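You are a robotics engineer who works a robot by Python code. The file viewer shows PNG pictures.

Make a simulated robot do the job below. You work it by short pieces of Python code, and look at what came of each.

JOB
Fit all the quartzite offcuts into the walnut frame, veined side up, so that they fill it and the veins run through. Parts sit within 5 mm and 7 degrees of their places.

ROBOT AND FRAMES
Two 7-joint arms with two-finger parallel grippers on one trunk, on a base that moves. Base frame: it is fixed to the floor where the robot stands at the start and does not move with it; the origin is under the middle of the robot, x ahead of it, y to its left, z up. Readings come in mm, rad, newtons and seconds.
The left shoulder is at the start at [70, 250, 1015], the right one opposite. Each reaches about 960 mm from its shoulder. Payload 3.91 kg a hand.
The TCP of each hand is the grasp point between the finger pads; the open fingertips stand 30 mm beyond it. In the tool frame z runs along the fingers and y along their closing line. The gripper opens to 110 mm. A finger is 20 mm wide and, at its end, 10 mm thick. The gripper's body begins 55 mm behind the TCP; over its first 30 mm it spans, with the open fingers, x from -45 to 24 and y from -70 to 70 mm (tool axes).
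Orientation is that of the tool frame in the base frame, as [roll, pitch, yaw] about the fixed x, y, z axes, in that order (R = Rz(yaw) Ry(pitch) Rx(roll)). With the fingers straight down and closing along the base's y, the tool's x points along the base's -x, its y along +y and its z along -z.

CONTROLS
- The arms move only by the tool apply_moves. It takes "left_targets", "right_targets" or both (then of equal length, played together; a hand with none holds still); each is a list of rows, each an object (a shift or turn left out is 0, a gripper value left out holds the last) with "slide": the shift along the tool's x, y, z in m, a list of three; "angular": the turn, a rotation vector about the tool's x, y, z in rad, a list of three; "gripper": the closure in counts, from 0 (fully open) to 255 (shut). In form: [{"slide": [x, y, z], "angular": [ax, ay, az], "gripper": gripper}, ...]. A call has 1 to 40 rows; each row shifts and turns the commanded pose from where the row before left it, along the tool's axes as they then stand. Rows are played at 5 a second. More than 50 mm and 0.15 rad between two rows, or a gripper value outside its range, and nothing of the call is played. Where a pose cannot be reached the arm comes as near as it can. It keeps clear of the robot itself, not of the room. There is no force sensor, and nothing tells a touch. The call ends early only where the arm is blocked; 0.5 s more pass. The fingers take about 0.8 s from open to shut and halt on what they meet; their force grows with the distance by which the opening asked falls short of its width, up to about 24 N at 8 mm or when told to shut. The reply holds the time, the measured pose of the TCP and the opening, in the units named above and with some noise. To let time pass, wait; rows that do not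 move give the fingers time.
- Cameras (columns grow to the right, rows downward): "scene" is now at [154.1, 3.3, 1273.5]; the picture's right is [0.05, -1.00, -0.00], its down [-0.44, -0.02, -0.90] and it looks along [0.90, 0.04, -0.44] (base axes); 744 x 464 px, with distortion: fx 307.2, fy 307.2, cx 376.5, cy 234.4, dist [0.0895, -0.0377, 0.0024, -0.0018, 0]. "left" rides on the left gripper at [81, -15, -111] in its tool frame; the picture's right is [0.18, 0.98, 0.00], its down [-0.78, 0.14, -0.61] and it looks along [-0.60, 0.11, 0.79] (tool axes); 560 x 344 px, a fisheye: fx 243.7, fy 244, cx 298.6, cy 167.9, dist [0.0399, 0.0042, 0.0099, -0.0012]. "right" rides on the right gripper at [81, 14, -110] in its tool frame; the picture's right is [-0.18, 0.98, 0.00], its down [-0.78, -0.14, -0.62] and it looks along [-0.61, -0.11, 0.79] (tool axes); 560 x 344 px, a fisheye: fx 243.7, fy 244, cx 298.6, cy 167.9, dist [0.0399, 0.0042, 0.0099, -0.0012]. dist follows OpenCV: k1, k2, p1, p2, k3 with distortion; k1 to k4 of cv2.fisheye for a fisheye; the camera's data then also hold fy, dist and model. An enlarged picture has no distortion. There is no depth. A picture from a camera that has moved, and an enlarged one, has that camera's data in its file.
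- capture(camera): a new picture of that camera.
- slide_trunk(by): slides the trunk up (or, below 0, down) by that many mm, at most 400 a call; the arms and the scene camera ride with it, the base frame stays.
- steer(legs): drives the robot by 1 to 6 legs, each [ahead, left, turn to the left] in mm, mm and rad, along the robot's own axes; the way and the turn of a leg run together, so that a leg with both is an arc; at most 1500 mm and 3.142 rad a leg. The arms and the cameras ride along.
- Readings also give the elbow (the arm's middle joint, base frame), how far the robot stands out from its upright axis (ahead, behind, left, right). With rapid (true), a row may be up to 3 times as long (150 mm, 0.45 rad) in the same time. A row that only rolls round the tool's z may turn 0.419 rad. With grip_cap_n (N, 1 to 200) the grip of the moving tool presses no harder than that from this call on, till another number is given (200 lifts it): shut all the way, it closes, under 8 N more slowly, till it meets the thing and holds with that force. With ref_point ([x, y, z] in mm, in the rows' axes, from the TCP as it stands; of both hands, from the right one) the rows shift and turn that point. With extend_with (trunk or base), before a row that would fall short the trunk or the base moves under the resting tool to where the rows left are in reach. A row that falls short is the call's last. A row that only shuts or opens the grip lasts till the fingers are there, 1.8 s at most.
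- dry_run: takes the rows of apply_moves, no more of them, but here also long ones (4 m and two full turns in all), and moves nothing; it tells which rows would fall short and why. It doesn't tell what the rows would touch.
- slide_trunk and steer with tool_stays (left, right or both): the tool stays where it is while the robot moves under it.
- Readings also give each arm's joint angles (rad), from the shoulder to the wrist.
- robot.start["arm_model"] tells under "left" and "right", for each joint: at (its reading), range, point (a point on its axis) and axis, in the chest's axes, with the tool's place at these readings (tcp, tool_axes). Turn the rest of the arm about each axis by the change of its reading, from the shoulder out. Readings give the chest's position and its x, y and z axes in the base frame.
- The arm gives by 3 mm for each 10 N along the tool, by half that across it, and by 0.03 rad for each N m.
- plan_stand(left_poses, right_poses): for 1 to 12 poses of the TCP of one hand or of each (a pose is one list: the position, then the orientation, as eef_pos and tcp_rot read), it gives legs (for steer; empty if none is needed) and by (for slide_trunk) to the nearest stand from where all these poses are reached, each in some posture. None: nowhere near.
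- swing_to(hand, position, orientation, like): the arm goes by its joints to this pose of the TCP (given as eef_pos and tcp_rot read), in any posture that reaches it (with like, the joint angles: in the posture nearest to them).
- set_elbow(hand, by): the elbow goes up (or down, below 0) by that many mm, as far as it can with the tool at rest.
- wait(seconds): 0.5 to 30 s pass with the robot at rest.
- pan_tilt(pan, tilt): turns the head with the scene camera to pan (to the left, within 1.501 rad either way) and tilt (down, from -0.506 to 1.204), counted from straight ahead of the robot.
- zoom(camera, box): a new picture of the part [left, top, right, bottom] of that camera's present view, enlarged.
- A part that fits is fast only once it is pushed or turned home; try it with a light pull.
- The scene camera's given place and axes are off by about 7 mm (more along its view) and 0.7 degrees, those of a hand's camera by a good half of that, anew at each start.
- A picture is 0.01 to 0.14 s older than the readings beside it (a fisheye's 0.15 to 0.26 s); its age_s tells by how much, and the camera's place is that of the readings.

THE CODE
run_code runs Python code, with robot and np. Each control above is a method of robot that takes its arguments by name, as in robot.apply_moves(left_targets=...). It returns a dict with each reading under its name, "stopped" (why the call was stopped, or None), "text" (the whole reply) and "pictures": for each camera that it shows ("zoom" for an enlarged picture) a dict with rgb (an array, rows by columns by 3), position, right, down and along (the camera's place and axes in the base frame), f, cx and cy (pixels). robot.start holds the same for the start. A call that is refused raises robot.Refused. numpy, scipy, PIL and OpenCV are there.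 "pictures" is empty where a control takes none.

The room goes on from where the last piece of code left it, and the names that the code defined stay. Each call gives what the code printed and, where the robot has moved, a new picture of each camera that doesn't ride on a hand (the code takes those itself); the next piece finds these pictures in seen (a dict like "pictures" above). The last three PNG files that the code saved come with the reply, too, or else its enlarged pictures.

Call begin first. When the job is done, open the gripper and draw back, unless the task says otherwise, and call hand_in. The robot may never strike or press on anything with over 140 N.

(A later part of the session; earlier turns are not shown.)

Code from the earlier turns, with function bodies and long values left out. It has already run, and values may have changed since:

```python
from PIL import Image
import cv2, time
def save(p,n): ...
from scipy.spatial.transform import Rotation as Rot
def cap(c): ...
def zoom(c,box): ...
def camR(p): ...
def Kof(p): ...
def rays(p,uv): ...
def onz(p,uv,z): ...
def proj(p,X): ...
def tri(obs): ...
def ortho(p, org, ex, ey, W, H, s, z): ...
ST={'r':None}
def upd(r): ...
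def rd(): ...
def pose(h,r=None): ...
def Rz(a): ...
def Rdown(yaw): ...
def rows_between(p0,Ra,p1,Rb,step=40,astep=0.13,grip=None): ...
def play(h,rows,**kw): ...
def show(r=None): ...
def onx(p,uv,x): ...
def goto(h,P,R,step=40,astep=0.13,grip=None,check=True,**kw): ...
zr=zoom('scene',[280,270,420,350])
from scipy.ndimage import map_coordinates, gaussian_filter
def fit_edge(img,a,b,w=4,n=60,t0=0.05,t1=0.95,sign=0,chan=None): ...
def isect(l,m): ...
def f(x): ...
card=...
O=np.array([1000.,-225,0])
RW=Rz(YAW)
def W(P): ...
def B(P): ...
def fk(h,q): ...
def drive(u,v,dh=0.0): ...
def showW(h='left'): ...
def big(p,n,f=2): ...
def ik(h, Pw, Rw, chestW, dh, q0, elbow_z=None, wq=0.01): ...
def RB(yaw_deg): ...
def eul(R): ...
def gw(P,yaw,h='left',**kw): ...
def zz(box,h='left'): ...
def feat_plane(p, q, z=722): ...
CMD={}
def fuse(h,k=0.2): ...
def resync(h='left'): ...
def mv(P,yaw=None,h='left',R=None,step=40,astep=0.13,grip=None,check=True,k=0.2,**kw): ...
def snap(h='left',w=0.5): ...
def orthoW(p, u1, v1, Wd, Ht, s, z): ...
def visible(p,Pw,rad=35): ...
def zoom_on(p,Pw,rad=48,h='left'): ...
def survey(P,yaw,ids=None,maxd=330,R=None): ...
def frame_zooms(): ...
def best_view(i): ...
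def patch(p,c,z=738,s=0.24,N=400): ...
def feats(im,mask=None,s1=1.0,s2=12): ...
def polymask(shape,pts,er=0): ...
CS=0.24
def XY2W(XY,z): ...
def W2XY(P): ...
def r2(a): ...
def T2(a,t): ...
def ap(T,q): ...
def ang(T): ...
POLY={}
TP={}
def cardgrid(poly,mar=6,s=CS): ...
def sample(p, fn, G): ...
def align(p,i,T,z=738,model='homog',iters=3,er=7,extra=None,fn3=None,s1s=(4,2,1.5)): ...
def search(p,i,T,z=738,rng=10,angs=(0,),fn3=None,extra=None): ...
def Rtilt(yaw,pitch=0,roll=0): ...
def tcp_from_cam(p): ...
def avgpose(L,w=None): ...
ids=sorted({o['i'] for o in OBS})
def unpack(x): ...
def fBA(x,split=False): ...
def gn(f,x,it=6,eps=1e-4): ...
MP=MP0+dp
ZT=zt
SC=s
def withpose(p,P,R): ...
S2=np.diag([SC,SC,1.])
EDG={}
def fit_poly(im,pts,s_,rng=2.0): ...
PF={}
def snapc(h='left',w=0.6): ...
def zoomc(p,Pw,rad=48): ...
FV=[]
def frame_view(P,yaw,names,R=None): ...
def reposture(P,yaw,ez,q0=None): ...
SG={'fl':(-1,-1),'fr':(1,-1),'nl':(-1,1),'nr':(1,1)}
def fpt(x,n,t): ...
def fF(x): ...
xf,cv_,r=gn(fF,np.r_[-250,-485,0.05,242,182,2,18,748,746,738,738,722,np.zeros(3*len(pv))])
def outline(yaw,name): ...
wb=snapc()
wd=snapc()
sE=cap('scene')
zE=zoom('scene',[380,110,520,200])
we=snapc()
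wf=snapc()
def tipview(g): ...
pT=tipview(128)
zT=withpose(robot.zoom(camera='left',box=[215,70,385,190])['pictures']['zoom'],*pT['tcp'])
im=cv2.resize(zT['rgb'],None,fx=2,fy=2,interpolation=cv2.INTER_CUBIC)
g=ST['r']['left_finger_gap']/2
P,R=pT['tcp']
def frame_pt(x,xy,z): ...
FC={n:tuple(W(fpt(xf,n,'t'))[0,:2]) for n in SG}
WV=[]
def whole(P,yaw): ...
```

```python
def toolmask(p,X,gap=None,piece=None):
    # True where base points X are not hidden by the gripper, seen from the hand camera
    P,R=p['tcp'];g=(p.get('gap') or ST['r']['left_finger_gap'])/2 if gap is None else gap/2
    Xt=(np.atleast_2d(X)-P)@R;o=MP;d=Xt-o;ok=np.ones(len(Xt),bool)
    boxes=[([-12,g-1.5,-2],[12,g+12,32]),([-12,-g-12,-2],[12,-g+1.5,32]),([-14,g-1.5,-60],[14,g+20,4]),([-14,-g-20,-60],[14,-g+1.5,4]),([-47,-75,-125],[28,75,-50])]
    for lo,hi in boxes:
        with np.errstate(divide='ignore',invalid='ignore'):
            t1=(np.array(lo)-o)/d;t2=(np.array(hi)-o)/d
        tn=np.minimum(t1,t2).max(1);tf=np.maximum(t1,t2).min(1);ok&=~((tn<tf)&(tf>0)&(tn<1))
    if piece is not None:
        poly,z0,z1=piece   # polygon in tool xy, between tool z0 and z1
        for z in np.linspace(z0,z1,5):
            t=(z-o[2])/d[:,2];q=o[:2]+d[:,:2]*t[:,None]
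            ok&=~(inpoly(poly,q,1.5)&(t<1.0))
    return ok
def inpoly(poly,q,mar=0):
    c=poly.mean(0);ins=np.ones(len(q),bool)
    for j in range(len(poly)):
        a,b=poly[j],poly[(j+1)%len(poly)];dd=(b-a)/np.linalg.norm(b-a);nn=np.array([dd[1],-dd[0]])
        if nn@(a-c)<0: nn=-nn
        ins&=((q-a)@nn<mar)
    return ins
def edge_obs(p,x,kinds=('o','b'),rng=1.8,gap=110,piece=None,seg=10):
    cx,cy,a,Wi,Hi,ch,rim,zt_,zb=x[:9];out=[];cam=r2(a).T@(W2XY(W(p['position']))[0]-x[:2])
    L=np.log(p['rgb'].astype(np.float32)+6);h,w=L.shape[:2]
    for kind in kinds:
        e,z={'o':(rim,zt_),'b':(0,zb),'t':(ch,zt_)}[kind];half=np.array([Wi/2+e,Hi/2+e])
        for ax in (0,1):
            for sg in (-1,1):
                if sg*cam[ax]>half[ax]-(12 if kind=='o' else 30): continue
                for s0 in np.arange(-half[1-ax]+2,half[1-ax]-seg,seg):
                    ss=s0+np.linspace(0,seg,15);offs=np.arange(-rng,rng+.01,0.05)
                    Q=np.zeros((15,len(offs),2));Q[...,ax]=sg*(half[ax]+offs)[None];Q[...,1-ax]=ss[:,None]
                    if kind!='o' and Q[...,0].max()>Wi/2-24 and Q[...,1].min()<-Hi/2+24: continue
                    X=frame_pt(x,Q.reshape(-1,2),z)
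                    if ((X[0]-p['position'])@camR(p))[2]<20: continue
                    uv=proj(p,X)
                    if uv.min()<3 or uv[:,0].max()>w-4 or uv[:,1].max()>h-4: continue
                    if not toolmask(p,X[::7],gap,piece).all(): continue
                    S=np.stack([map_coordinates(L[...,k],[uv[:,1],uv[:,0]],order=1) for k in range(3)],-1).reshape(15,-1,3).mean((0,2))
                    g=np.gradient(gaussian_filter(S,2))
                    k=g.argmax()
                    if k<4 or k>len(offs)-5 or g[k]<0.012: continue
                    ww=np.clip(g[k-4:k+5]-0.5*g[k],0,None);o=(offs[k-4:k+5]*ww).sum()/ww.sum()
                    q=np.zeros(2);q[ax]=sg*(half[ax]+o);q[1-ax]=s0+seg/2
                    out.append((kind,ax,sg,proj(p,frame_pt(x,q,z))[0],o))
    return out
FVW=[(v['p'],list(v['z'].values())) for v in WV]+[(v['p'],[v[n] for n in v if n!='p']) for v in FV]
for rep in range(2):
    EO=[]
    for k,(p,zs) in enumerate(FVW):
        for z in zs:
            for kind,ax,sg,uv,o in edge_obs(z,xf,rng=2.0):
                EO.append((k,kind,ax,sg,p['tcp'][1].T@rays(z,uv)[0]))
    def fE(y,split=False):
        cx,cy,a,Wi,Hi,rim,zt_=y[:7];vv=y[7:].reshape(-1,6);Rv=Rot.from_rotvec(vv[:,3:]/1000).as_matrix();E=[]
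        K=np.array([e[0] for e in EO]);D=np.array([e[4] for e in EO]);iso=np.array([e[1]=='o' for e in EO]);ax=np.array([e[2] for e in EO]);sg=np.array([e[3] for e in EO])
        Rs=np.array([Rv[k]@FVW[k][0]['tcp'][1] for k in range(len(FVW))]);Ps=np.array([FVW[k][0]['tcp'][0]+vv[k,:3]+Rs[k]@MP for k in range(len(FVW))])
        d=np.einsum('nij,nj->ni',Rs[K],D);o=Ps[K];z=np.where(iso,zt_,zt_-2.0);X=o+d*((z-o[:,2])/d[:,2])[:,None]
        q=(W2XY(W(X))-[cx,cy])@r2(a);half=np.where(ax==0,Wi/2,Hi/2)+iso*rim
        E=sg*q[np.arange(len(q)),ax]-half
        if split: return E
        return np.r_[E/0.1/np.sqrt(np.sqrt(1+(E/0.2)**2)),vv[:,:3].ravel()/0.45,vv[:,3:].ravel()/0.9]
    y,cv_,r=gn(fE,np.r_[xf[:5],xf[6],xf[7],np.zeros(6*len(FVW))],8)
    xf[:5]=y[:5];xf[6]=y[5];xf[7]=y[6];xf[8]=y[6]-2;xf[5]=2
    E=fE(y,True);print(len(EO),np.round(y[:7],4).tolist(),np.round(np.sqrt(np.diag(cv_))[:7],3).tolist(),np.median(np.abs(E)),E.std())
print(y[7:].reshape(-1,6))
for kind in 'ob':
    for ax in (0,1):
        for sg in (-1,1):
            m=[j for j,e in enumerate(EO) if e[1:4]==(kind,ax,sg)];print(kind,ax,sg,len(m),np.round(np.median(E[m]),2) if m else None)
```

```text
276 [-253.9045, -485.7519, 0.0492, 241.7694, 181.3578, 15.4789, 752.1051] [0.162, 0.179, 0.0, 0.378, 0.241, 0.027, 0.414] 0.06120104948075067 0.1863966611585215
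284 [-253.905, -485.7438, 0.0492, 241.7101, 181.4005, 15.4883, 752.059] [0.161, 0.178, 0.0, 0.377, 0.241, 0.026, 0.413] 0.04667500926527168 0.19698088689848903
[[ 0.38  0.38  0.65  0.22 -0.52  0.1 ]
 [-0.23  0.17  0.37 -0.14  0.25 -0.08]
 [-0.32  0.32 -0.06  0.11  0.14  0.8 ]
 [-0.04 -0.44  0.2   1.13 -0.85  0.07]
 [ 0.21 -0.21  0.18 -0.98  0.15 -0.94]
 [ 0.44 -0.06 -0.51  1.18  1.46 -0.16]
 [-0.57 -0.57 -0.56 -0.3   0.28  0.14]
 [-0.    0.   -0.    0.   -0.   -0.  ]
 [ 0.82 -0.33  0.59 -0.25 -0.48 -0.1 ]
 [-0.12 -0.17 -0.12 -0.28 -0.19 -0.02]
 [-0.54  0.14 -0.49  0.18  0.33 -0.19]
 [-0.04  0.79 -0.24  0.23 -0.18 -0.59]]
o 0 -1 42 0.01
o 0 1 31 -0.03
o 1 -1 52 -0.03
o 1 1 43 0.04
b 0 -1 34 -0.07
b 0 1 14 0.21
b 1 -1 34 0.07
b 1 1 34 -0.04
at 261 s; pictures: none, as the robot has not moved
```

```python
for i in PF: POLY[i]=PF[i]
POLY[17]=np.array([[51.3,132.4],[95.0,135.7],[105.8,179.3],[44.4,179.3]]);POLY[18]=np.array([[96.6,135.8],[154.0,140.1],[144.4,179.3],[107.4,179.3]])
cen={i:POLY[i].mean(0) for i in POLY}
for i in (17,18):
    sc,T,a=search(zr,i,TP[i],z=740,angs=(-6,-3,0,3,6));T=align(zr,i,T,z=740,model='euclid')[0];TP[i]=T2(ang(T),ap(T,cen[i])[0])@S2@T2(0,-cen[i])
AX=np.eye(4);AX[:3,:3]=RW@np.array([[0,-1,0],[-1,0,0],[0,0,-1.]]);AX[:3,3]=O   # XYZ -> base
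AXi=np.linalg.inv(AX);inv=np.linalg.inv
def M4(P,R): M=np.eye(4);M[:3,:3]=R;M[:3,3]=P;return M
def toM(PR): return AXi@M4(*PR)
def fromM(M): M=AX@M;return M[:3,3].copy(),M[:3,:3].copy()
def M2(a,xy,Z): return M4([xy[0],xy[1],Z],Rz(a))
def ap3(M,q):
    q=np.atleast_2d(q);q=np.c_[q,np.zeros(len(q))] if q.shape[1]==2 else q
    return q@M[:3,:3].T+M[:3,3]
def angM(M): return np.arctan2(M[1,0]-M[0,1],M[0,0]+M[1,1])
def yawM(M):
    y=90-np.degrees(angM(M));return (y+190)%360-190
def roomP(M): return np.array([-M[1,3],-M[0,3],-M[2,3]])
def com(p):
    x,y=p.T;x1,y1=np.roll(p,-1,0).T;c=x*y1-x1*y;return np.array([((x+x1)*c).sum(),((y+y1)*c).sum()])/(3*c.sum())
COM={i:com(POLY[i]) for i in POLY}
LOC={i:(POLY[i]-COM[i])*SC for i in POLY}          # piece frame: origin at centre of the top, z down
def offs(poly,e):
    c=poly.mean(0);L=[]
    for j in range(len(poly)):
        a,b=poly[j],poly[(j+1)%len(poly)];d=(b-a)/np.linalg.norm(b-a);n=np.array([d[1],-d[0]]);n=n if n@(a-c)>0 else -n
        L.append(np.r_[n,-(n@a+e)])
    return np.array([isect(L[j-1],L[j]) for j in range(len(L))])
BODY={i:offs(LOC[i],0.25) for i in POLY}
MPC={i:M2(ang(TP[i]),ap(TP[i],COM[i])[0],-ZT) for i in POLY}
ZF=760.25
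def Mframe(): return M2(xf[2],xf[:2],0)
def nominal(i,spread=1.005): return Mframe()@M2(0,(COM[i]-[120,90])*SC*spread,-ZF)
def grasp(i,axis='TB',flip=0,depth=6.0):
    p=BODY[i]
    (a,b),(c,d)=((p[0],p[1]),(p[-1],p[-2])) if axis=='TB' else ((p[0],p[-1]),(p[-3],p[-2]))
    e1=(b-a)/np.linalg.norm(b-a);e2=(d-c)/np.linalg.norm(d-c);e=(e1+e2)/np.linalg.norm(e1+e2);n=np.array([-e[1],e[0]])
    def hit(a,e1,s): t=(s-a@e)/(e1@e);return (a+t*e1)@n
    w=lambda s:abs(hit(a,e1,s)-hit(c,e2,s));wedge=np.arccos(e1@e2)
    s=(1 if w(1)<w(-1) else -1)*min(7,np.degrees(wedge)*0.7)
    s=np.clip(s,max(a@e,c@e)+10.5,min(b@e,d@e)-10.5)
    ctr=s*e+n*(hit(a,e1,s)+hit(c,e2,s))/2
    return M2(np.arctan2(e[1],e[0])+np.pi*flip,ctr,depth-30),max(w(s-10),w(s+10)),np.degrees(wedge)
def boxpts(lo,hi,n=4): return np.array(np.meshgrid(*[np.linspace(a,b,n) for a,b in zip(lo,hi)])).reshape(3,-1).T
def grip_pts(gap):
    g=gap/2;th=np.linspace(0,6.28,16);sp=np.random.RandomState(0).randn(120,3);sp/=np.linalg.norm(sp,axis=1)[:,None]
    return np.vstack([boxpts([-10,-g-10,0],[10,g+10,30],2),boxpts([-12,-g-19,-65],[12,g+19,0],3),boxpts([-25,-59,-125],[25,59,-50]),boxpts([-47,-16,-118],[-24,16,-55],2),
        boxpts([66,-40,-145],[110,10,-88],3),np.c_[42*np.cos(th),42*np.sin(th),np.full(16,-130)],sp*58+[0,0,-190]])
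POSTS=np.array([[-36,297,985],[-110,294,985],[-185,292,985],[-260,290,985],[-51,366,1015]])
def dbox(Q,lo,hi): return np.linalg.norm(np.maximum(np.maximum(np.array(lo)-Q,Q-np.array(hi)),0),axis=1)
def obst(Q):
    d={'back':643-Q[:,0],'left':652-Q[:,1],'sill':dbox(Q,[595,-2000,935],[700,35,1000])}
    cu=np.clip(195+(Q[:,2]-722)*(350-195)/(985-722),195,350)
    du=np.maximum(np.maximum(cu-12-Q[:,0],Q[:,0]-np.maximum(cu+5,385-(Q[:,2]-722)*0.45)),0)*0.86
    d['card']=np.sqrt(du**2+np.maximum(np.maximum(Q[:,1]+50,-440-Q[:,1]),0)**2+np.maximum(Q[:,2]-990,0)**2)
    d['posts']=np.min([dbox(Q,[p[0]-14,p[1]-14,700],[p[0]+14,p[1]+14,p[2]]) for p in POSTS],0)
    d['lantern']=dbox(Q,[-330,20,700],[0,420,810])
    k=min(d,key=lambda k:d[k].min());return round(d[k].min()),k
def clear(M,gap):
    X=ap3(M,grip_pts(gap));return obst(np.c_[-X[:,1],-X[:,0],-X[:,2]])
def pdist(A,Bp):
    best=-1e9
    for P_,Q_ in ((A,Bp),(Bp,A)):
        c=P_.mean(0)
        for j in range(len(P_)):
            a,b=P_[j],P_[(j+1)%len(P_)];d=(b-a)/np.linalg.norm(b-a);n=np.array([d[1],-d[0]]);n=n if n@(a-c)>0 else -n
            best=max(best,((Q_-a)@n).min())
    return best
def fingers(M,gap): return [ap3(M,np.array([[-10,s*gap/2,30],[10,s*gap/2,30],[10,s*(gap/2+10),30],[-10,s*(gap/2+10),30]]))[:,:2] for s in(-1,1)]
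for i in sorted(POLY):
    for fl in (0,1):
        G,w,wd=grasp(i,'TB',fl);Mp=MPC[i]@G;Mt=nominal(i)@G
        fd=min(pdist(f,ap3(MPC[j],BODY[j])[:,:2]) for f in fingers(Mp,w+16) for j in POLY if j!=i)
        print(i,fl,'w %.1f wedge %.1f'%(w,wd),'pick',roomP(Mp).round(),'yaw %.0f'%yawM(Mp),clear(Mp,w+16),'nb %.0f'%fd,'| place',roomP(Mt).round(),'yaw %.0f'%yawM(Mt),clear(Mt,w+8))
```

```text
1 0 w 40.3 wedge 3.2 pick [514. 464. 764.] yaw -19 (71, 'back') nb 87 | place [560. 340. 784.] yaw 86 (23, 'back')
1 1 w 40.3 wedge 3.2 pick [514. 464. 764.] yaw 161 (12, 'back') nb 87 | place [560. 340. 784.] yaw -94 (23, 'back')
2 0 w 44.0 wedge 3.5 pick [406. 549. 764.] yaw -22 (39, 'left') nb 54 | place [555. 278. 784.] yaw 85 (27, 'back')
2 1 w 44.0 wedge 3.5 pick [406. 549. 764.] yaw 158 (39, 'left') nb 54 | place [555. 278. 784.] yaw -95 (27, 'back')
3 0 w 49.8 wedge 4.3 pick [311. 569. 764.] yaw -44 (-1, 'left') nb 36 | place [426. 351. 784.] yaw 85 (157, 'back')
3 1 w 49.8 wedge 4.3 pick [311. 569. 764.] yaw 136 (24, 'left') nb 36 | place [426. 351. 784.] yaw -95 (157, 'back')
4 0 w 58.2 wedge 6.8 pick [290. 410. 764.] yaw -173 (181, 'left') nb 33 | place [457. 167. 784.] yaw 86 (107, 'sill')
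4 1 w 58.2 wedge 6.8 pick [290. 410. 764.] yaw 7 (181, 'left') nb 33 | place [457. 167. 784.] yaw -94 (125, 'back')
5 0 w 35.2 wedge 4.1 pick [228. 318. 764.] yaw 68 (164, 'lantern') nb 28 | place [409. 157. 784.] yaw 85 (113, 'card')
5 1 w 35.2 wedge 4.1 pick [228. 318. 764.] yaw -112 (164, 'lantern') nb 28 | place [409. 157. 784.] yaw -95 (156, 'card')
6 0 w 51.3 wedge 6.9 pick [157. 544. 764.] yaw 147 (45, 'left') nb 79 | place [461. 226. 784.] yaw 86 (121, 'back')
6 1 w 51.3 wedge 6.9 pick [157. 544. 764.] yaw -33 (40, 'left') nb 79 | place [461. 226. 784.] yaw -94 (121, 'back')
7 0 w 37.2 wedge 5.8 pick [105. 394. 764.] yaw 156 (57, 'lantern') nb 40 | place [505. 200. 784.] yaw 87 (78, 'back')
7 1 w 37.2 wedge 5.8 pick [105. 394. 764.] yaw -24 (35, 'posts') nb 40 | place [505. 200. 784.] yaw -93 (78, 'back')
8 0 w 32.4 wedge 5.7 pick [137. 315. 764.] yaw -129 (75, 'lantern') nb 24 | place [502. 154. 784.] yaw 87 (60, 'sill')
8 1 w 32.4 wedge 5.7 pick [137. 315. 764.] yaw 51 (73, 'lantern') nb 24 | place [502. 154. 784.] yaw -93 (80, 'back')
9 0 w 41.9 wedge 5.4 pick [195. 222. 764.] yaw -30 (91, 'lantern') nb 43 | place [508. 249. 784.] yaw 87 (75, 'back')
9 1 w 41.9 wedge 5.4 pick [195. 222. 764.] yaw 150 (144, 'lantern') nb 43 | place [508. 249. 784.] yaw -93 (75, 'back')
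10 0 w 46.7 wedge 5.5 pick [295. 198. 764.] yaw -105 (192, 'card') nb 21 | place [511. 296. 784.] yaw 86 (72, 'back')
10 1 w 46.7 wedge 5.5 pick [295. 198. 764.] yaw 75 (131, 'card') nb 21 | place [511. 296. 784.] yaw -94 (72, 'back')
11 0 w 43.7 wedge 6.3 pick [272.  99. 764.] yaw -37 (87, 'card') nb 37 | place [465. 292. 784.] yaw 86 (117, 'back')
11 1 w 43.7 wedge 6.3 pick [272.  99. 764.] yaw 143 (77, 'card') nb 37 | place [465. 292. 784.] yaw -94 (117, 'back')
12 0 w 51.7 wedge 5.8 pick [159.  91. 764.] yaw 5 (64, 'lantern') nb 68 | place [513. 343. 784.] yaw 87 (69, 'back')
12 1 w 51.7 wedge 5.8 pick [159.  91. 764.] yaw -175 (94, 'card') nb 68 | place [513. 343. 784.] yaw -93 (69, 'back')
13 0 w 50.5 wedge 3.6 pick [452.  29. 764.] yaw 84 (69, 'card') nb 105 | place [546. 165. 784.] yaw 85 (25, 'sill')
13 1 w 50.5 wedge 3.6 pick [452.  29. 764.] yaw -96 (71, 'card') nb 105 | place [546. 165. 784.] yaw -95 (36, 'back')
14 0 w 47.4 wedge 3.4 pick [ 539. -131.  764.] yaw -27 (0, 'sill') nb 31 | place [550. 220. 784.] yaw 85 (32, 'back')
14 1 w 47.4 wedge 3.4 pick [ 539. -131.  764.] yaw 153 (-13, 'back') nb 31 | place [550. 220. 784.] yaw -95 (32, 'back')
15 0 w 36.4 wedge 6.8 pick [ 511. -226.  764.] yaw -173 (21, 'back') nb 32 | place [469. 352. 784.] yaw 86 (113, 'back')
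15 1 w 36.4 wedge 6.8 pick [ 511. -226.  764.] yaw 7 (26, 'sill') nb 32 | place [469. 352. 784.] yaw -94 (113, 'back')
16 0 w 38.9 wedge 4.5 pick [ 491. -313.  764.] yaw 154 (26, 'sill') nb 31 | place [412. 201. 784.] yaw 85 (155, 'card')
16 1 w 38.9 wedge 4.5 pick [ 491. -313.  764.] yaw -26 (41, 'card') nb 31 | place [412. 201. 784.] yaw -95 (170, 'back')
17 0 w 46.0 wedge 4.3 pick [  94. -189.  764.] yaw 28 (59, 'card') nb 188 | place [421. 300. 784.] yaw 85 (161, 'back')
17 1 w 46.0 wedge 4.3 pick [  94. -189.  764.] yaw -152 (55, 'card') nb 188 | place [421. 300. 784.] yaw -95 (161, 'back')
18 0 w 42.1 wedge 4.3 pick [ 117. -452.  764.] yaw 165 (23, 'card') nb 189 | place [417. 249. 784.] yaw 85 (165, 'back')
18 1 w 42.1 wedge 4.3 pick [ 117. -452.  764.] yaw -15 (46, 'card') nb 189 | place [417. 249. 784.] yaw -95 (165, 'back')
at 261 s; pictures: none, as the robot has not moved
```

```python
MPh=np.r_[MP,1]
def cnt(gap): return int(np.clip(round(255*(1-gap/110.)),0,255))
def Mcmd(): return toM(CMD['left'])
def mvM(M,**kw):
    P,R=fromM(M);return mv(W(P),R=R,**kw)
def travel(P,yaw,gap=None,grip=None,minclear=15,step=40):
    # straight line, yaw turned the way that stays in the wrist's range
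    M0=Mcmd();y0=yawM(M0);P0=roomP(M0);P=np.array(P,float);gap=gap or ST['r']['left_finger_gap']
    for t in np.linspace(0,1,15)[1:]:
        c=clear(toM((B(P0+(P-P0)*t),RB(y0+(yaw-y0)*t))),gap)
        if c[0]<minclear: raise RuntimeError(f'path too close {c} at {t}')
    n=int(np.ceil(abs(yaw-y0)/120+1e-6))
    for k in range(1,n+1): mv(P0+(P-P0)*k/n,y0+(yaw-y0)*k/n,grip=grip,step=step,astep=0.14)
def look(box=None,w=0.5,fish=False):
    if w: upd(robot.wait(seconds=w))
    if box is None: z=robot.capture(camera='left')['pictures']['left']
    else: z=robot.zoom(camera='left',box=[int(b) for b in box])['pictures']['zoom']
    z['gap']=ST['r']['left_finger_gap']
    return withpose(z,*avgpose([pose('left'),tcp_from_cam(z)]))
def box_for(X,Mt=None,mar=6,mins=84):
    P,R=fromM(Mt if Mt is not None else Mcmd());c=withpose({'f':243.7,'fy':244.,'cx':298.6,'cy':167.9,'model':'fisheye','dist':[0.0399,0.0042,0.0099,-0.0012]},P,R)
    uv=proj(c,ap3(AX,X));lo=uv.min(0)-mar;hi=uv.max(0)+mar;ctr=(lo+hi)/2;s=np.maximum((hi-lo)/2,mins/2)
    return [max(20,ctr[0]-s[0]),max(0,ctr[1]-s[1]),min(540,ctr[0]+s[0]),min(230,ctr[1]+s[1])]
def corr(p,i,Mrel,held=None,srch=0,angs=(0,),quick=False):
    # Mrel: guess of piece pose in the tool frame. Returns piece-frame points and tool-frame rays.
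    Mb=M4(*p['tcp'])@Mrel;fn3=lambda XY:ap3(Mb,XY);T=S2@T2(0,-COM[i]);ex=lambda X:toolmask(p,X,p['gap'],held)
    G,lo=cardgrid(POLY[i],0,1.5);q=G.reshape(-1,2);q=q[inpoly(POLY[i],q,-1.7)];X=fn3(ap(T,q));uv=proj(p,X);h,w=p['rgb'].shape[:2]
    vis=ex(X)&(uv.min(1)>2)&(uv[:,0]<w-3)&(uv[:,1]<h-3)
    if vis.sum()*2.25<350: return None
    if srch: sc,T,a=search(p,i,T,rng=srch,angs=angs,fn3=fn3,extra=ex)
    T,ncc,im,m=align(p,i,T,model='affine',iters=3,extra=ex,fn3=fn3,s1s=(3,1.5,1.5))
    G,lo=cardgrid(POLY[i]);qq=G[m.astype(bool)];c=qq.mean(0);ev,V=np.linalg.eigh(np.cov(qq.T));q=c+np.array([[1,1],[1,-1],[-1,-1],[-1,1]])*np.sqrt(ev)@V.T
    X=(fn3(ap(T,q))-p['tcp'][0])@p['tcp'][1]-MP
    return {'i':i,'q':(q-COM[i])*SC,'ray':X/np.linalg.norm(X,axis=1)[:,None],'ncc':ncc,'area':m.sum()*CS*CS,'im':im,'m':m}
def dM(x): return M4(x[:3],Rot.from_rotvec(np.array(x[3:6])/1000).as_matrix())
def rayres(c,Mrel):
    X=ap3(Mrel,c['q'])-MP;return np.cross(c['ray'],X).ravel()
def fit6(c,Mrel,sz=2.0,st=15.0):
    f=lambda x:np.r_[rayres(c,Mrel@dM(x))/0.04,x[2]/sz,x[3:5]/st]
    x,cv_,r=gn(f,np.zeros(6),5);return Mrel@dM(x),np.sqrt(np.diag(cv_))
def locate(i,srch=8,angs=(-3,0,3)):
    p=look(box_for(ap3(MPC[i],offs(BODY[i],8))));Mt=toM(p['tcp'])
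    c=corr(p,i,inv(Mt)@MPC[i],srch=srch,angs=angs);Mr,sd=fit6(c,inv(Mt)@MPC[i],0.5,1.5);Mp=Mt@Mr
    print('located',i,'ncc %.3f'%c['ncc'],roomP(Mp),'ang %.2f'%np.degrees(angM(Mp)),'moved',Mp[:2,3]-MPC[i][:2,3])
    return p,c,Mt,Mp
def up(M,dz): M=M.copy();M[2,3]-=dz;return M
def level(M): return M2(angM(M),M[:2,3],M[2,3])
upd(robot.slide_trunk(by=-45)); resync()
i=1;G,w,wd=grasp(i,'TB',0);Mg=MPC[i]@G
travel(roomP(up(Mg,90)),yawM(Mg),grip=cnt(w+18)); mvM(up(Mg,45)); showW()
p,c,Mt,Mp=locate(i); save(p,'a.png')
print('true-cmd',roomP(Mt)-roomP(Mcmd()))
```

```text
left tcp [516.74 461.93 809.  ] yaw -18.95 zaxis [0.004, 0.0, -1.0] gap 58.3 elbow [ 196.6   315.51 1137.4 ] q [1.304, 1.108, -1.763, 0.766, 1.81, -1.182, -0.709] chest [ -56.11 -281.57 1189.9 ] t 265.4
located 1 ncc 0.977 [513.42 464.97 740.45] ang 107.23 moved [-0.06 -0.87]
true-cmd [1.57 0.09 0.18]
at 266 s; pictures: scene, a.png
```

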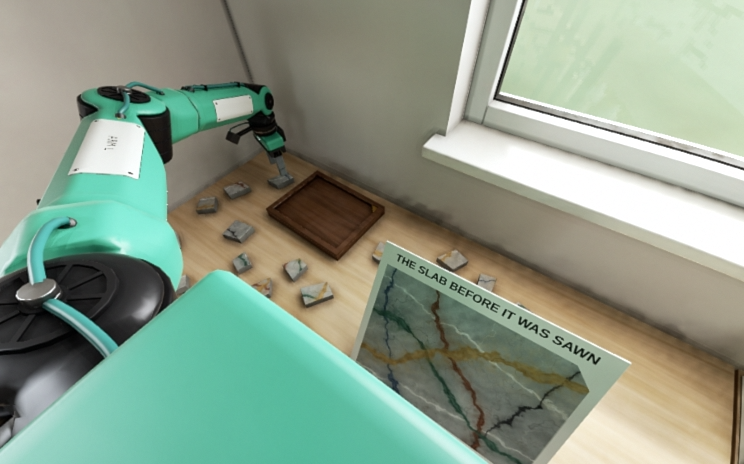

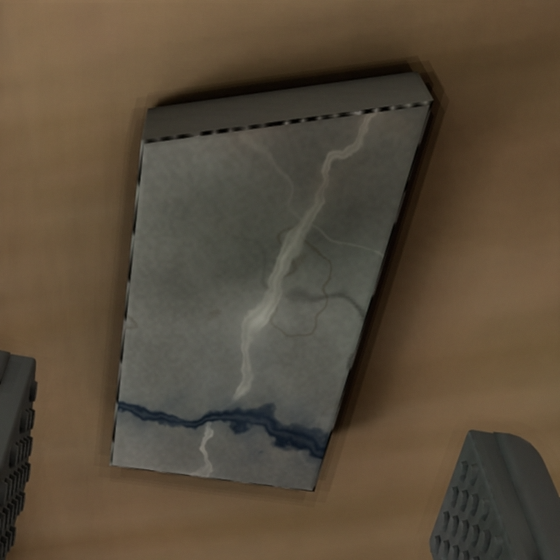

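```python
def servo(Mt,Mdes,**kw):
    # shift the command by the difference between the wanted and the measured tool pose
    return mvM(Mcmd()@inv(Mt)@Mdes,**kw)
def rep(D): return 'xyz '+str(np.round(D[:3,3],2))+' rot(mrad) '+str(np.round(Rot.from_matrix(D[:3,:3]).as_rotvec()*1000,1))
MPC[i]=level(Mp)
servo(Mt,level(Mp)@G,step=15); showW()
p,c,Mt,Mp=locate(i,srch=3,angs=(0,)); print('grasp error',rep(inv(Mp@G)@Mt)); save(p,'a.png')
```

```text
elbow low [ 214.64  301.22 1106.8 ]
left tcp [514.18 464.46 764.3 ] yaw -19.07 zaxis [0.001, -0.001, -1.0] gap 58.3 elbow [ 214.64  301.22 1106.8 ] q [1.196, 1.04, -1.726, 0.651, 1.854, -1.129, -0.77] chest [ -55.75 -281.51 1189.9 ] t 266.9
located 1 ncc 0.961 [512.89 465.28 740.09] ang 107.38 moved [-0.31  0.54]
grasp error xyz [1.03 0.42 0.06] rot(mrad) [-0.5 -0.2  0.2]
at 267 s; pictures: scene, a.png
```

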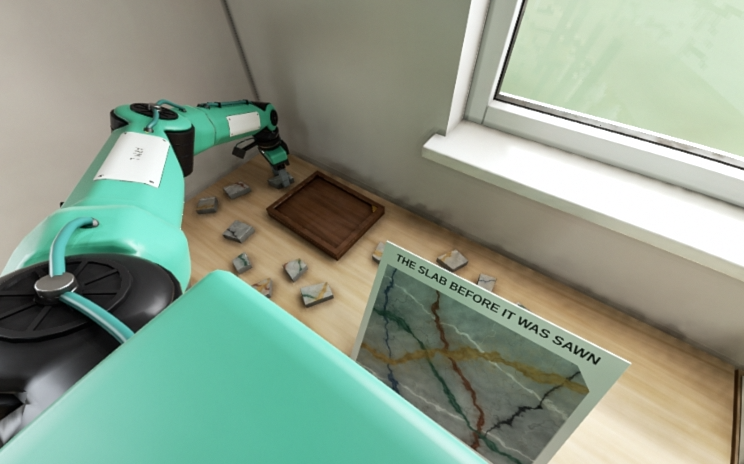

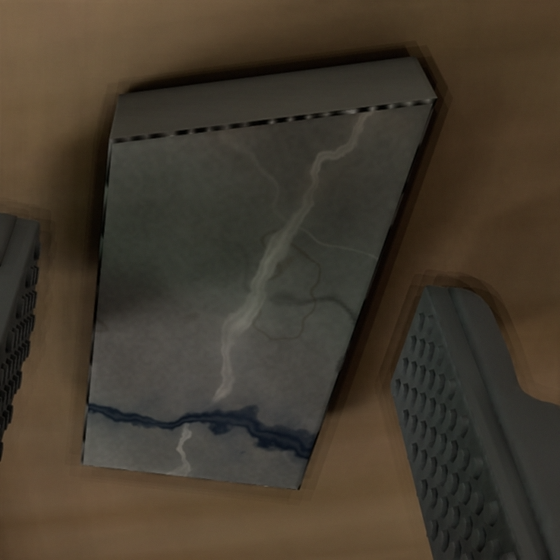

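```python
import inspect
_feats=feats
def feats(im,mask=None,s1=1.0,s2=12): return _feats(im,mask,s1,9 if s2==20 else s2)
def setgap(gap=None,c=None,**kw):
    r=play('left',[{'gripper':cnt(gap) if c is None else c}],**kw);return r['left_finger_gap']
def inhand(i,Mrel,srch=4,angs=(-3,0,3),verbose=True):
    p=look(box_for(ap3(Mcmd()@Mrel,offs(BODY[i],4))))
    c=corr(p,i,Mrel,srch=srch,angs=angs);Mr,sd=fit6(c,Mrel,3,30)
    if verbose: print('in hand ncc %.3f'%c['ncc'],'change',rep(inv(Mrel)@Mr),'top at tool z %.2f'%Mr[2,3],'gap',p['gap'])
    return Mr,p
setgap(w+2); print(setgap(c=255))
H0,p=inhand(i,inv(G))
mvM(up(Mcmd(),12),step=6); mvM(up(Mcmd(),55),step=20)
HELD,p=inhand(i,H0); print(rep(G@HELD)); save(p,'a.png'); showW()
```

```text
40.1
in hand ncc 0.940 change xyz [-1.44 -0.27 -0.18] rot(mrad) [  0.3 -10.9  10.7] top at tool z 23.82 gap 40.1
in hand ncc 0.937 change xyz [-0.13  0.02  0.25] rot(mrad) [ 1.5 -1.9  0.9] top at tool z 24.07 gap 40.1
xyz [-1.57 -0.26  0.07] rot(mrad) [  1.8 -12.8  11.6]
left tcp [511.78 463.1  829.1 ] yaw -18.9 zaxis [-0.002, -0.004, -1.0] gap 40.1 elbow [ 189.57  323.45 1144.6 ] q [1.335, 1.134, -1.754, 0.805, 1.785, -1.216, -0.691] chest [ -55.16 -282.46 1193.2 ] t 271.6
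at 272 s; pictures: scene, a.png
```

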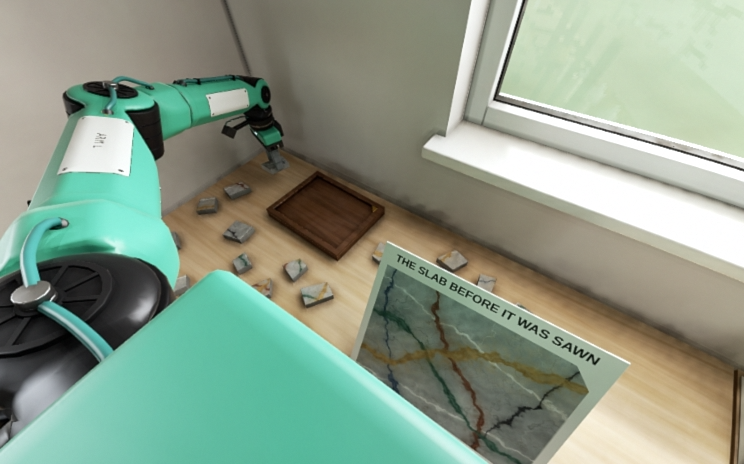

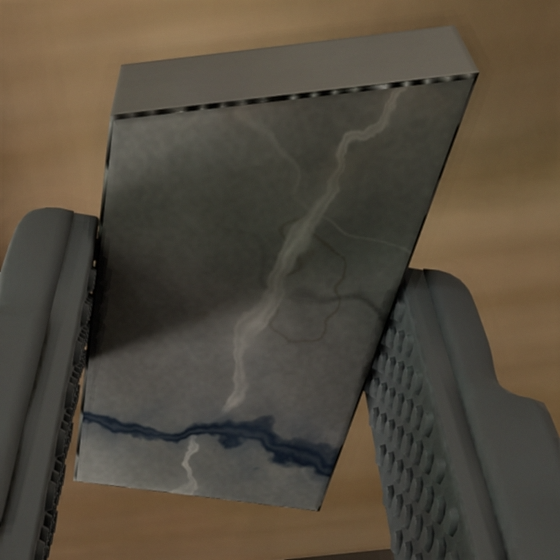

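```python
def rect_piece(p,i,Mrel,s_=0.12,mar=5):
    Mb=M4(*p['tcp'])@Mrel;G_,lo=cardgrid(POLY[i],mar,s_);im,ok=sample(p,lambda q:ap3(Mb,(q-COM[i])*SC),G_);return im,lo
def edge_check(p,i,Mrel,name=None):
    im,lo=rect_piece(p,i,Mrel);q=fit_poly(im,POLY[i]/0.12-lo,0.12,1.0);d=(q+lo)*0.12-POLY[i]
    if name:
        im=np.clip(im*1.5,0,255).astype(np.uint8);cv2.polylines(im,[np.round((POLY[i]/0.12-lo)*16).astype(np.int32)],True,(255,0,255),1,cv2.LINE_AA,4);Image.fromarray(im).save(name)
    return d
c=corr(p,i,HELD)
Hl=M2(angM(HELD),HELD[:2,3],24.0)
H1,sd=fit6(c,Hl,0.3,1.0);print(rep(inv(HELD)@H1),sd)
print(np.round(edge_check(p,i,HELD),2).tolist());print(np.round(edge_check(p,i,H1,'a.png'),2).tolist())
HELD=H1
Mt_des=nominal(i)@inv(level(HELD))
travel([480,330,850],40); travel(roomP(up(Mt_des,40))+[-10,-5,0],yawM(Mt_des)); showW()
pf=look(w=0.6); big(pf,'b.png')
```

```text
xyz [ 0.26 -0.06 -0.48] rot(mrad) [-1.6 11.7 -1.5] [0.08 0.03 0.14 0.97 0.96 1.04]
[[0.18, -0.25], [0.47, -0.39], [0.67, 0.31], [-0.1, 0.19]]
[[0.0, -0.13], [0.5, -0.27], [0.72, 0.25], [-0.28, 0.12]]
left tcp [549.44 334.46 823.  ] yaw 86.14 zaxis [-0.001, 0.002, -1.0] gap 40.1 elbow [ 201.96  317.93 1153.2 ] q [1.401, 1.107, -1.81, 1.129, 1.67, -1.185, 1.515] chest [ -54.72 -280.72 1189.6 ] t 275.3
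at 276 s; pictures: scene, a.png, b.png
```

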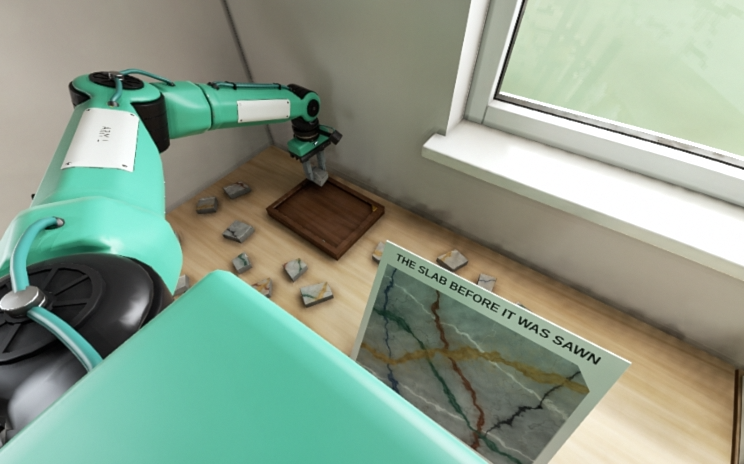

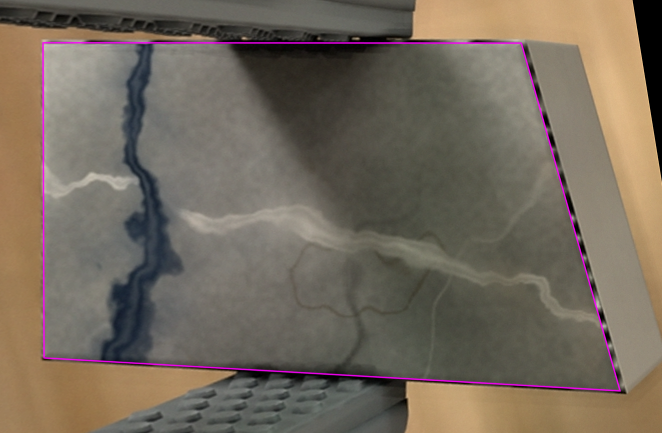

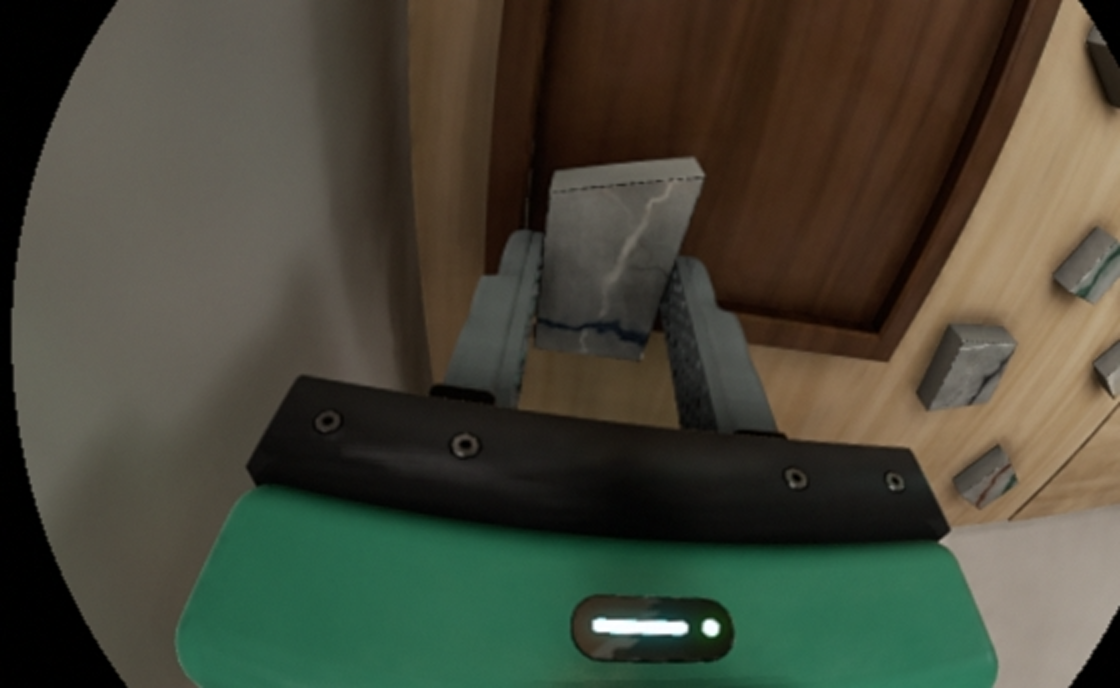

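```python
CARD=card.copy();TEMP={}
_align=align;_search=search
def align(p,i,T,own=True,**kw):
    global card
    card=TEMP[i] if own and i in TEMP else CARD
    try: return _align(p,i,T,**kw)
    finally: card=CARD
def search(p,i,T,**kw):
    global card
    card=TEMP.get(i,CARD)
    try: return _search(p,i,T,**kw)
    finally: card=CARD
def make_template(p,i,Mp,refit=True):
    Mb=AX@Mp;fn3=lambda XY:ap3(Mb,XY);T=S2@T2(0,-COM[i])
    T,ncc,_,_=align(p,i,T,own=False,model='euclid',fn3=fn3,s1s=(3,1.5,1.5))
    G_,lo=cardgrid(POLY[i],5,0.12);im,ok=sample(p,lambda q:fn3(ap(T,q)),G_)
    q=(fit_poly(im,POLY[i]/0.12-lo,0.12,1.0 if i<17 else 2.0)+lo)*0.12;d=q-POLY[i]
    gx,gy=np.meshgrid(np.arange(1000)*CS,np.arange(750)*CS)
    TEMP[i]=cv2.remap(cv2.GaussianBlur(im,(0,0),0.8),(gx/0.12-lo[0]).astype(np.float32),(gy/0.12-lo[1]).astype(np.float32),cv2.INTER_LINEAR,borderMode=cv2.BORDER_REPLICATE)
    if refit:
        POLY[i]=q;LOC[i]=(q-COM[i])*SC;BODY[i]=offs(LOC[i],0.25)
    D=T@inv(S2@T2(0,-COM[i]))
    return Mp@M2(ang(D),D[:2,2],0),d,ncc
for j in ids:
    Mp,d,ncc=make_template(EDG[j][3],j,M2(ang(TP[j]),ap(TP[j],COM[j])[0],-ZT));print(j,round(ncc,3),np.round(d,1).tolist())
c=corr(p,1,HELD);H1,sd=fit6(c,HELD,3,30);print(c['ncc'],rep(inv(HELD)@H1),H1[2,3])
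print(np.round(edge_check(p,1,H1,'a.png'),2).tolist())
```

```text
1 0.996 [[-0.0, 0.1], [0.1, 0.0], [0.0, -0.0], [-0.0, -0.0]]
2 0.996 [[-0.1, 0.0], [0.1, 0.2], [0.1, -0.0], [-0.0, -0.0]]
3 0.993 [[-0.0, 0.0], [0.1, 0.0], [-0.1, 0.0], [-0.0, 0.0]]
4 0.998 [[0.1, 0.0], [-0.0, -0.0], [0.0, -0.0], [-0.0, -0.0]]
5 0.997 [[0.0, -0.0], [-0.1, -0.0], [-0.0, 0.0], [0.0, -0.0]]
6 0.997 [[0.1, 0.1], [0.1, -0.0], [0.0, 0.0], [-0.1, -0.1]]
7 0.985 [[0.1, 0.0], [-0.0, 0.0], [-0.0, -0.0], [0.0, -0.0]]
8 0.997 [[-0.0, 0.0], [0.1, -0.0], [0.1, -0.1], [-0.1, 0.1]]
9 0.995 [[-0.0, -0.0], [0.1, -0.0], [0.1, 0.0], [-0.1, -0.0]]
10 0.996 [[-0.0, -0.0], [-0.0, -0.0], [0.1, -0.1], [-0.0, 0.0]]
11 0.994 [[0.0, -0.0], [0.0, -0.0], [-0.0, 0.0], [-0.1, -0.1]]
12 0.995 [[-0.1, 0.1], [0.1, 0.1], [0.1, -0.0], [-0.1, -0.1]]
13 0.995 [[-0.1, -0.0], [0.0, -0.0], [0.0, -0.0], [0.0, -0.0], [-0.0, -0.0]]
14 0.989 [[0.0, 0.1], [-0.1, 0.1], [0.0, -0.0], [0.0, -0.0]]
15 0.994 [[-0.1, -0.0], [0.0, -0.0], [0.1, 0.4], [-0.1, 0.5]]
16 0.995 [[-0.0, 0.0], [0.0, 0.0], [-0.1, -0.0], [0.0, -0.2]]
0.93731946 xyz [-0.04 -0.02 -0.  ] rot(mrad) [ 1.5 -2.6  0.3] 23.589889736586407
[[0.12, -0.19], [0.42, -0.33], [0.67, 0.31], [-0.16, 0.19]]
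at 276 s; pictures: a.png
```

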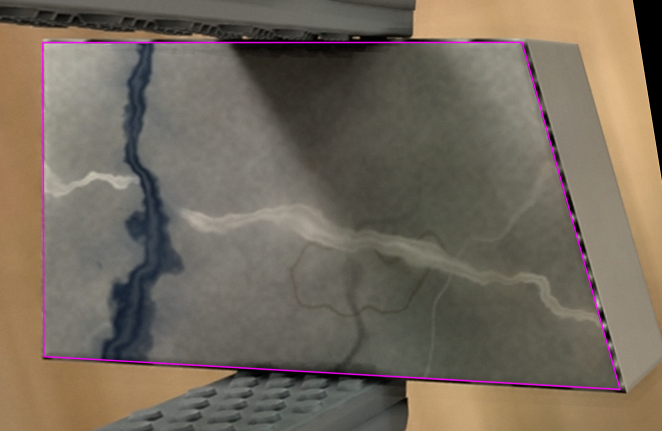

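```python
for j in POLY: BODY[j]=offs(LOC[j],0.3)
PLACED={}
def heldmask(i,H):
    return None if i is None else (ap3(H,BODY[i])[:,:2],H[2,3],H[2,3]+18.3)
def localize(i=None,H=None,near=95,sp=0.6,boxes=([170,0,430,215],),verbose=True,center=None,rng=2.0):
    ps=[look(b,w=0.5 if k==0 else 0) for k,b in enumerate(boxes)];M0=toM(ps[0]['tcp']);hm=heldmask(i,H)
    for k in range(1,len(ps)): ps[k]=withpose(ps[k],*ps[0]['tcp'])
    M=M0;cs=None
    for rep_ in range(2):
        qs=[withpose(p,*fromM(M)) for p in ps];EO=[]
        for z in qs:
            for kind,ax,sg,uv,o in edge_obs(z,xf,rng=rng if rep_==0 else 1.2,gap=z['gap'],piece=hm,kinds=('o',) if len(PLACED)>0 else ('o','b')):
                X=onz(z,uv,xf[7])
                hid=False
                for j in PLACED:
                    for zz_ in (ZF,xf[7]):
                        if inpoly(ap3(PLACED[j],BODY[j])[:,:2],W2XY(W(onz(z,uv,zz_))),3.0)[0]: hid=True
                if not hid: EO.append((kind=='o',ax,sg,*(z['tcp'][1].T@rays(z,uv)[0])))
        EO=np.array(EO).reshape(-1,6)
        if cs is None:
            cs=[];ctr=M[:2,3] if center is None else center
            for j in PLACED:
                if np.linalg.norm(PLACED[j][:2,3]-ctr)<near:
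                    best=None
                    for z in qs:
                        c=corr(z,j,inv(M)@PLACED[j],held=hm,srch=4)
                        if c and c['ncc']>0.8 and (best is None or c['area']>best['area']): best=c
                    if best: cs.append(best)
        def f(x,split=False):
            Mt=M0@dM(x[:6]);out=[x[:3]/sp,x[3:5]/1.0,[x[5]/2.0]];E=np.zeros(0)
            if len(EO):
                o=ap3(Mt,MP)[0];d=EO[:,3:]@Mt[:3,:3].T;Z=-np.where(EO[:,0]>0,xf[7],xf[8]);X=o+d*((Z-o[2])/d[:,2])[:,None]
                q=(X[:,:2]-xf[:2])@r2(xf[2]);ax=EO[:,1].astype(int);E=EO[:,2]*q[np.arange(len(q)),ax]-np.where(ax==0,xf[3],xf[4])/2-EO[:,0]*xf[6]
                out.append(E/0.15/np.sqrt(np.sqrt(1+(E/0.2)**2)))
            for k,c in enumerate(cs):
                y=x[6+4*k:10+4*k];out+=[rayres(c,inv(Mt)@PLACED[c['i']]@dM([y[0],y[1],y[3],0,0,y[2]]))/0.07,y[:2]/0.4,[y[2]/10,y[3]/0.15]]
            return E if split else np.concatenate(out)
        x,cv_,r=gn(f,np.zeros(6+4*len(cs)),8);M=M0@dM(x[:6]);E=f(x,True)
    NB={}
    for k,c in enumerate(cs):
        y=x[6+4*k:10+4*k];NB[c['i']]=PLACED[c['i']]@dM([y[0],y[1],0,0,0,y[2]])
    if verbose: print(' loc: dx',np.round(x[:6],2),'sd',np.round(np.sqrt(np.diag(cv_))[:3],2),'edges',len(EO),'%.2f'%(np.median(np.abs(E)) if len(E) else 0),'nb',{c['i']:(round(float(c['ncc']),2),*np.round(x[6+4*k:10+4*k],1).tolist()) for k,c in enumerate(cs)})
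    return M,NB,withpose(ps[0],*fromM(M))
def infr(Mp): return inv(Mframe())@Mp
def gaps(i,Mp,others=None):
    others=others or PLACED;A=ap3(infr(Mp),BODY[i])[:,:2];out={}
    for n,g in (('L',A[:,0].min()+xf[3]/2),('R',xf[3]/2-A[:,0].max()),('F',A[:,1].min()+xf[4]/2),('N',xf[4]/2-A[:,1].max())):
        if g<12: out[n]=round(float(g),2)
    for j in others:
        if j!=i:
            g=pdist(A,ap3(infr(others[j]),BODY[j])[:,:2])
            if g<10: out[j]=round(float(g),2)
    return out
def err(i,Mp):
    D=inv(nominal(i,1.0))@Mp;return 'off nominal x %.2f y %.2f ang %.2f z %.2f'%(D[0,3],D[1,3],np.degrees(angM(D)),-Mp[2,3])
def shifted(Mp,dx,dy,dz): return Mframe()@M4([dx,dy,-dz],np.eye(3))@infr(Mp)
HELD=H1
Mt,NB,pp_=localize(i,HELD);print(err(i,Mt@HELD),gaps(i,Mt@HELD))
TG=nominal(i)
servo(Mt,shifted(TG,3,3,14)@inv(level(HELD)),step=12)
Mt,NB,pp_=localize(i,HELD);print(err(i,Mt@HELD),gaps(i,Mt@HELD));save(pp_,'a.png');showW()
```

```text
loc: dx [-0.14  0.13  0.14  0.06  0.04 -0.7 ] sd [0.2  0.11 0.19] edges 23 0.02 nb {}
off nominal x 3.49 y 9.24 ang 0.07 z 799.68 {'L': 5.47, 'F': 10.81}
 loc: dx [-0.12  0.75 -0.21 -0.34 -0.09  0.41] sd [0.34 0.12 0.43] edges 19 0.02 nb {}
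off nominal x 2.73 y 1.56 ang 0.06 z 774.28 {'L': 4.7, 'F': 3.14}
left tcp [557.31 334.7  798.3 ] yaw 86.08 zaxis [0.008, -0.001, -1.0] gap 40.1 elbow [ 214.13  308.04 1140.6 ] q [1.347, 1.066, -1.796, 1.063, 1.688, -1.14, 1.484] chest [ -54.58 -280.72 1189.6 ] t 277.9
at 278 s; pictures: scene, a.png
```

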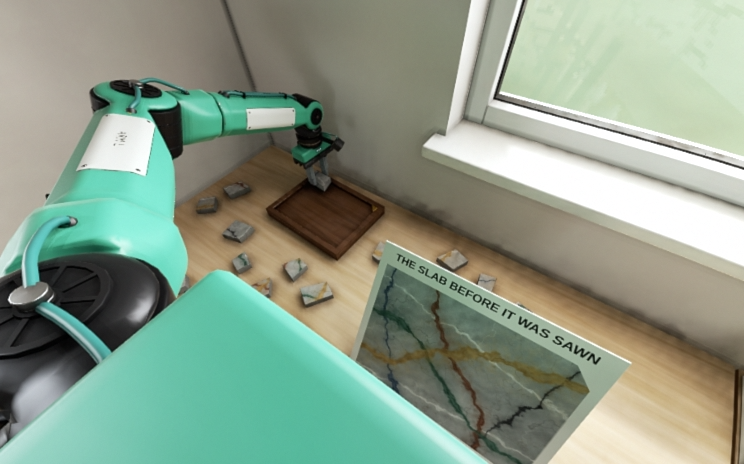

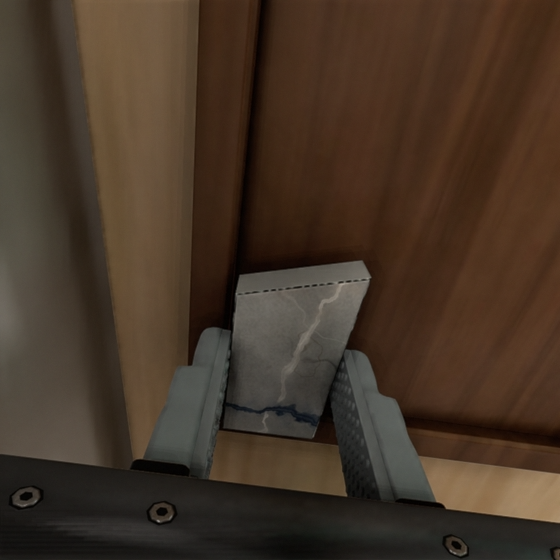

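```python
BX=([190,0,480,215],)
def step_to(Mp_des,**kw):
    global Mt,NB,pp_
    servo(Mt,Mp_des@inv(level(HELD)),step=kw.pop('step',8),k=0.0)
    Mt,NB,pp_=localize(i,HELD,boxes=BX,**kw);print(err(i,Mt@HELD),gaps(i,Mt@HELD,{**PLACED,**NB}),'tilt',np.round((Mt@HELD)[:2,2]*1000,1))
step_to(shifted(TG,1.5,1.5,3))
step_to(shifted(TG,0,0,1.5))
save(pp_,'a.png')
H2,p=inhand(i,HELD,srch=0)
```

```text
loc: dx [-0.9   0.19 -0.09 -0.76 -0.74  0.29] sd [0.19 0.08 0.15] edges 30 0.06 nb {}
off nominal x 1.15 y 1.49 ang 0.08 z 764.11 {'L': 3.13, 'F': 3.06} tilt [-3.2  3.9]
 loc: dx [-0.46 -0.45  0.39 -0.25 -0.64  0.24] sd [0.2  0.09 0.15] edges 26 0.05 nb {}
off nominal x -0.28 y -0.00 ang -0.50 z 761.72 {'L': 1.48, 'F': 1.36} tilt [-6.4 -2.5]
in hand ncc 0.976 change xyz [-0.03 -0.    0.03] rot(mrad) [-0.7  1.  -0.2] top at tool z 23.62 gap 40.1
at 281 s; pictures: scene, a.png
```

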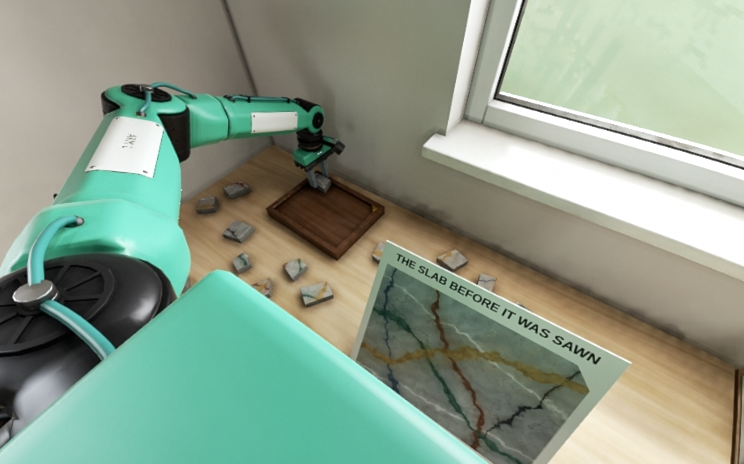

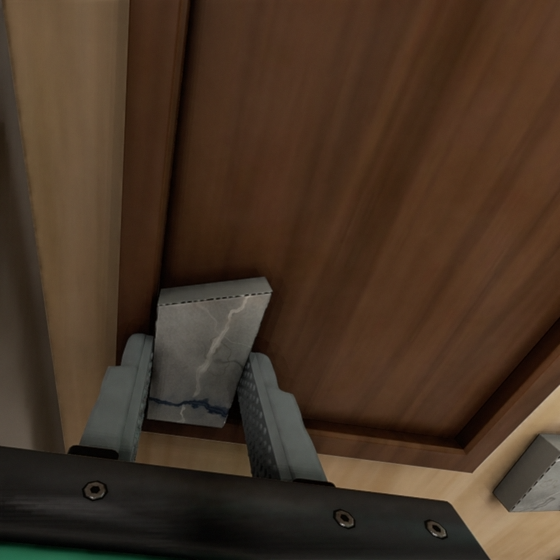

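```python
def delta(Mp,Mdes):
    D=inv(level(Mdes))@level(Mp);return D[0,3],D[1,3],np.degrees(angM(D)),-D[2,3]
def nudge(Mp_des,gain=1.0,rot=True,**kw):
    # planar correction only: no tilt commands
    global Mt,NB,pp_
    Mp=Mt@HELD;da=(angM(Mp_des)-angM(Mp)+np.pi)%(2*np.pi)-np.pi
    if not rot or abs(da)<0.003: da=0
    C=M4(Mp[:3,3]+gain*(Mp_des[:3,3]-Mp[:3,3]),Rz(gain*da))@M4(-Mp[:3,3],np.eye(3))
    mvM(C@Mcmd(),step=kw.pop('step',6),k=0.0)
    Mt,NB,pp_=localize(i,HELD,boxes=BX,**kw);print(err(i,Mt@HELD),gaps(i,Mt@HELD,{**PLACED,**NB}),'tilt',np.round((Mt@HELD)[:2,2]*1000,1))
def settle(Mp_des,n=6,txy=0.35,ta=0.4,zlo=-0.45,zhi=0.6,**kw):
    for k in range(n):
        dx,dy,da,dz=delta(Mt@HELD,Mp_des)
        if abs(dx)<txy and abs(dy)<txy and abs(da)<ta and zlo<dz<zhi: return True
        nudge(Mp_des,gain=1.0 if np.hypot(np.hypot(dx,dy),dz)>1.5 else 0.8,**kw)
    dx,dy,da,dz=delta(Mt@HELD,Mp_des);print('not settled',dx,dy,da,dz);return False
settle(shifted(TG,0,0,0.7),verbose=False)
Mrel=Mt@HELD
g=ST['r']['left_finger_gap'];print(setgap(g+5))
H2,p=inhand(i,HELD,srch=2,angs=(0,))
print(setgap(g+10))
mvM(up(Mcmd(),10),step=5);mvM(up(Mcmd(),35),step=20)
PLACED[i]=M2(angM(Mrel),Mrel[:2,3],-ZF)
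setgap(c=0)
Mt,NB,pp_=localize(boxes=BX,near=200);print(err(i,NB[i]),gaps(i,NB[i]))
p=look(box_for(ap3(PLACED[i],offs(BODY[i],10))));save(p,'a.png')
c=corr(p,i,inv(Mt)@NB[i]);Mr,sd=fit6(c,inv(Mt)@NB[i],3,3);print(err(i,Mt@Mr),sd)
```

```text
off nominal x -0.44 y -0.20 ang -0.02 z 761.69 {'L': 1.5, 'F': 1.38} tilt [-4.5 -2.9]
off nominal x -0.41 y -0.23 ang -0.02 z 761.67 {'L': 1.53, 'F': 1.35} tilt [-4.4 -2.9]
off nominal x -0.39 y -0.26 ang -0.03 z 761.66 {'L': 1.55, 'F': 1.31} tilt [-4.5 -2.9]
off nominal x -0.36 y -0.31 ang -0.03 z 761.66 {'L': 1.57, 'F': 1.26} tilt [-4.4 -2.9]
off nominal x -0.34 y -0.36 ang -0.04 z 761.68 {'L': 1.59, 'F': 1.21} tilt [-3.9 -2.9]
off nominal x -0.31 y -0.40 ang -0.04 z 761.66 {'L': 1.63, 'F': 1.17} tilt [-3.8 -2.8]
not settled 0.12715389081290596 -0.057827511591199254 -0.038747440890459124 0.7126870194725825
44.8
in hand ncc 0.989 change xyz [-0.72  0.99 -2.55] rot(mrad) [-5.1  0.9 -0.6] top at tool z 21.04 gap 44.8
50.0
 loc: dx [-0.43 -0.1   0.77 -1.68  0.03 -0.07] sd [0.13 0.08 0.13] edges 36 0.02 nb {1: (0.99, -0.4, -0.0, -1.9, -0.3)}
off nominal x -0.67 y -0.41 ang -0.15 z 760.25 {'L': 1.23, 'F': 1.11}
off nominal x -0.21 y -0.41 ang -0.13 z 761.94 [0.1  0.03 0.22 2.61 2.57 1.07]
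at 291 s; pictures: scene, a.png
```

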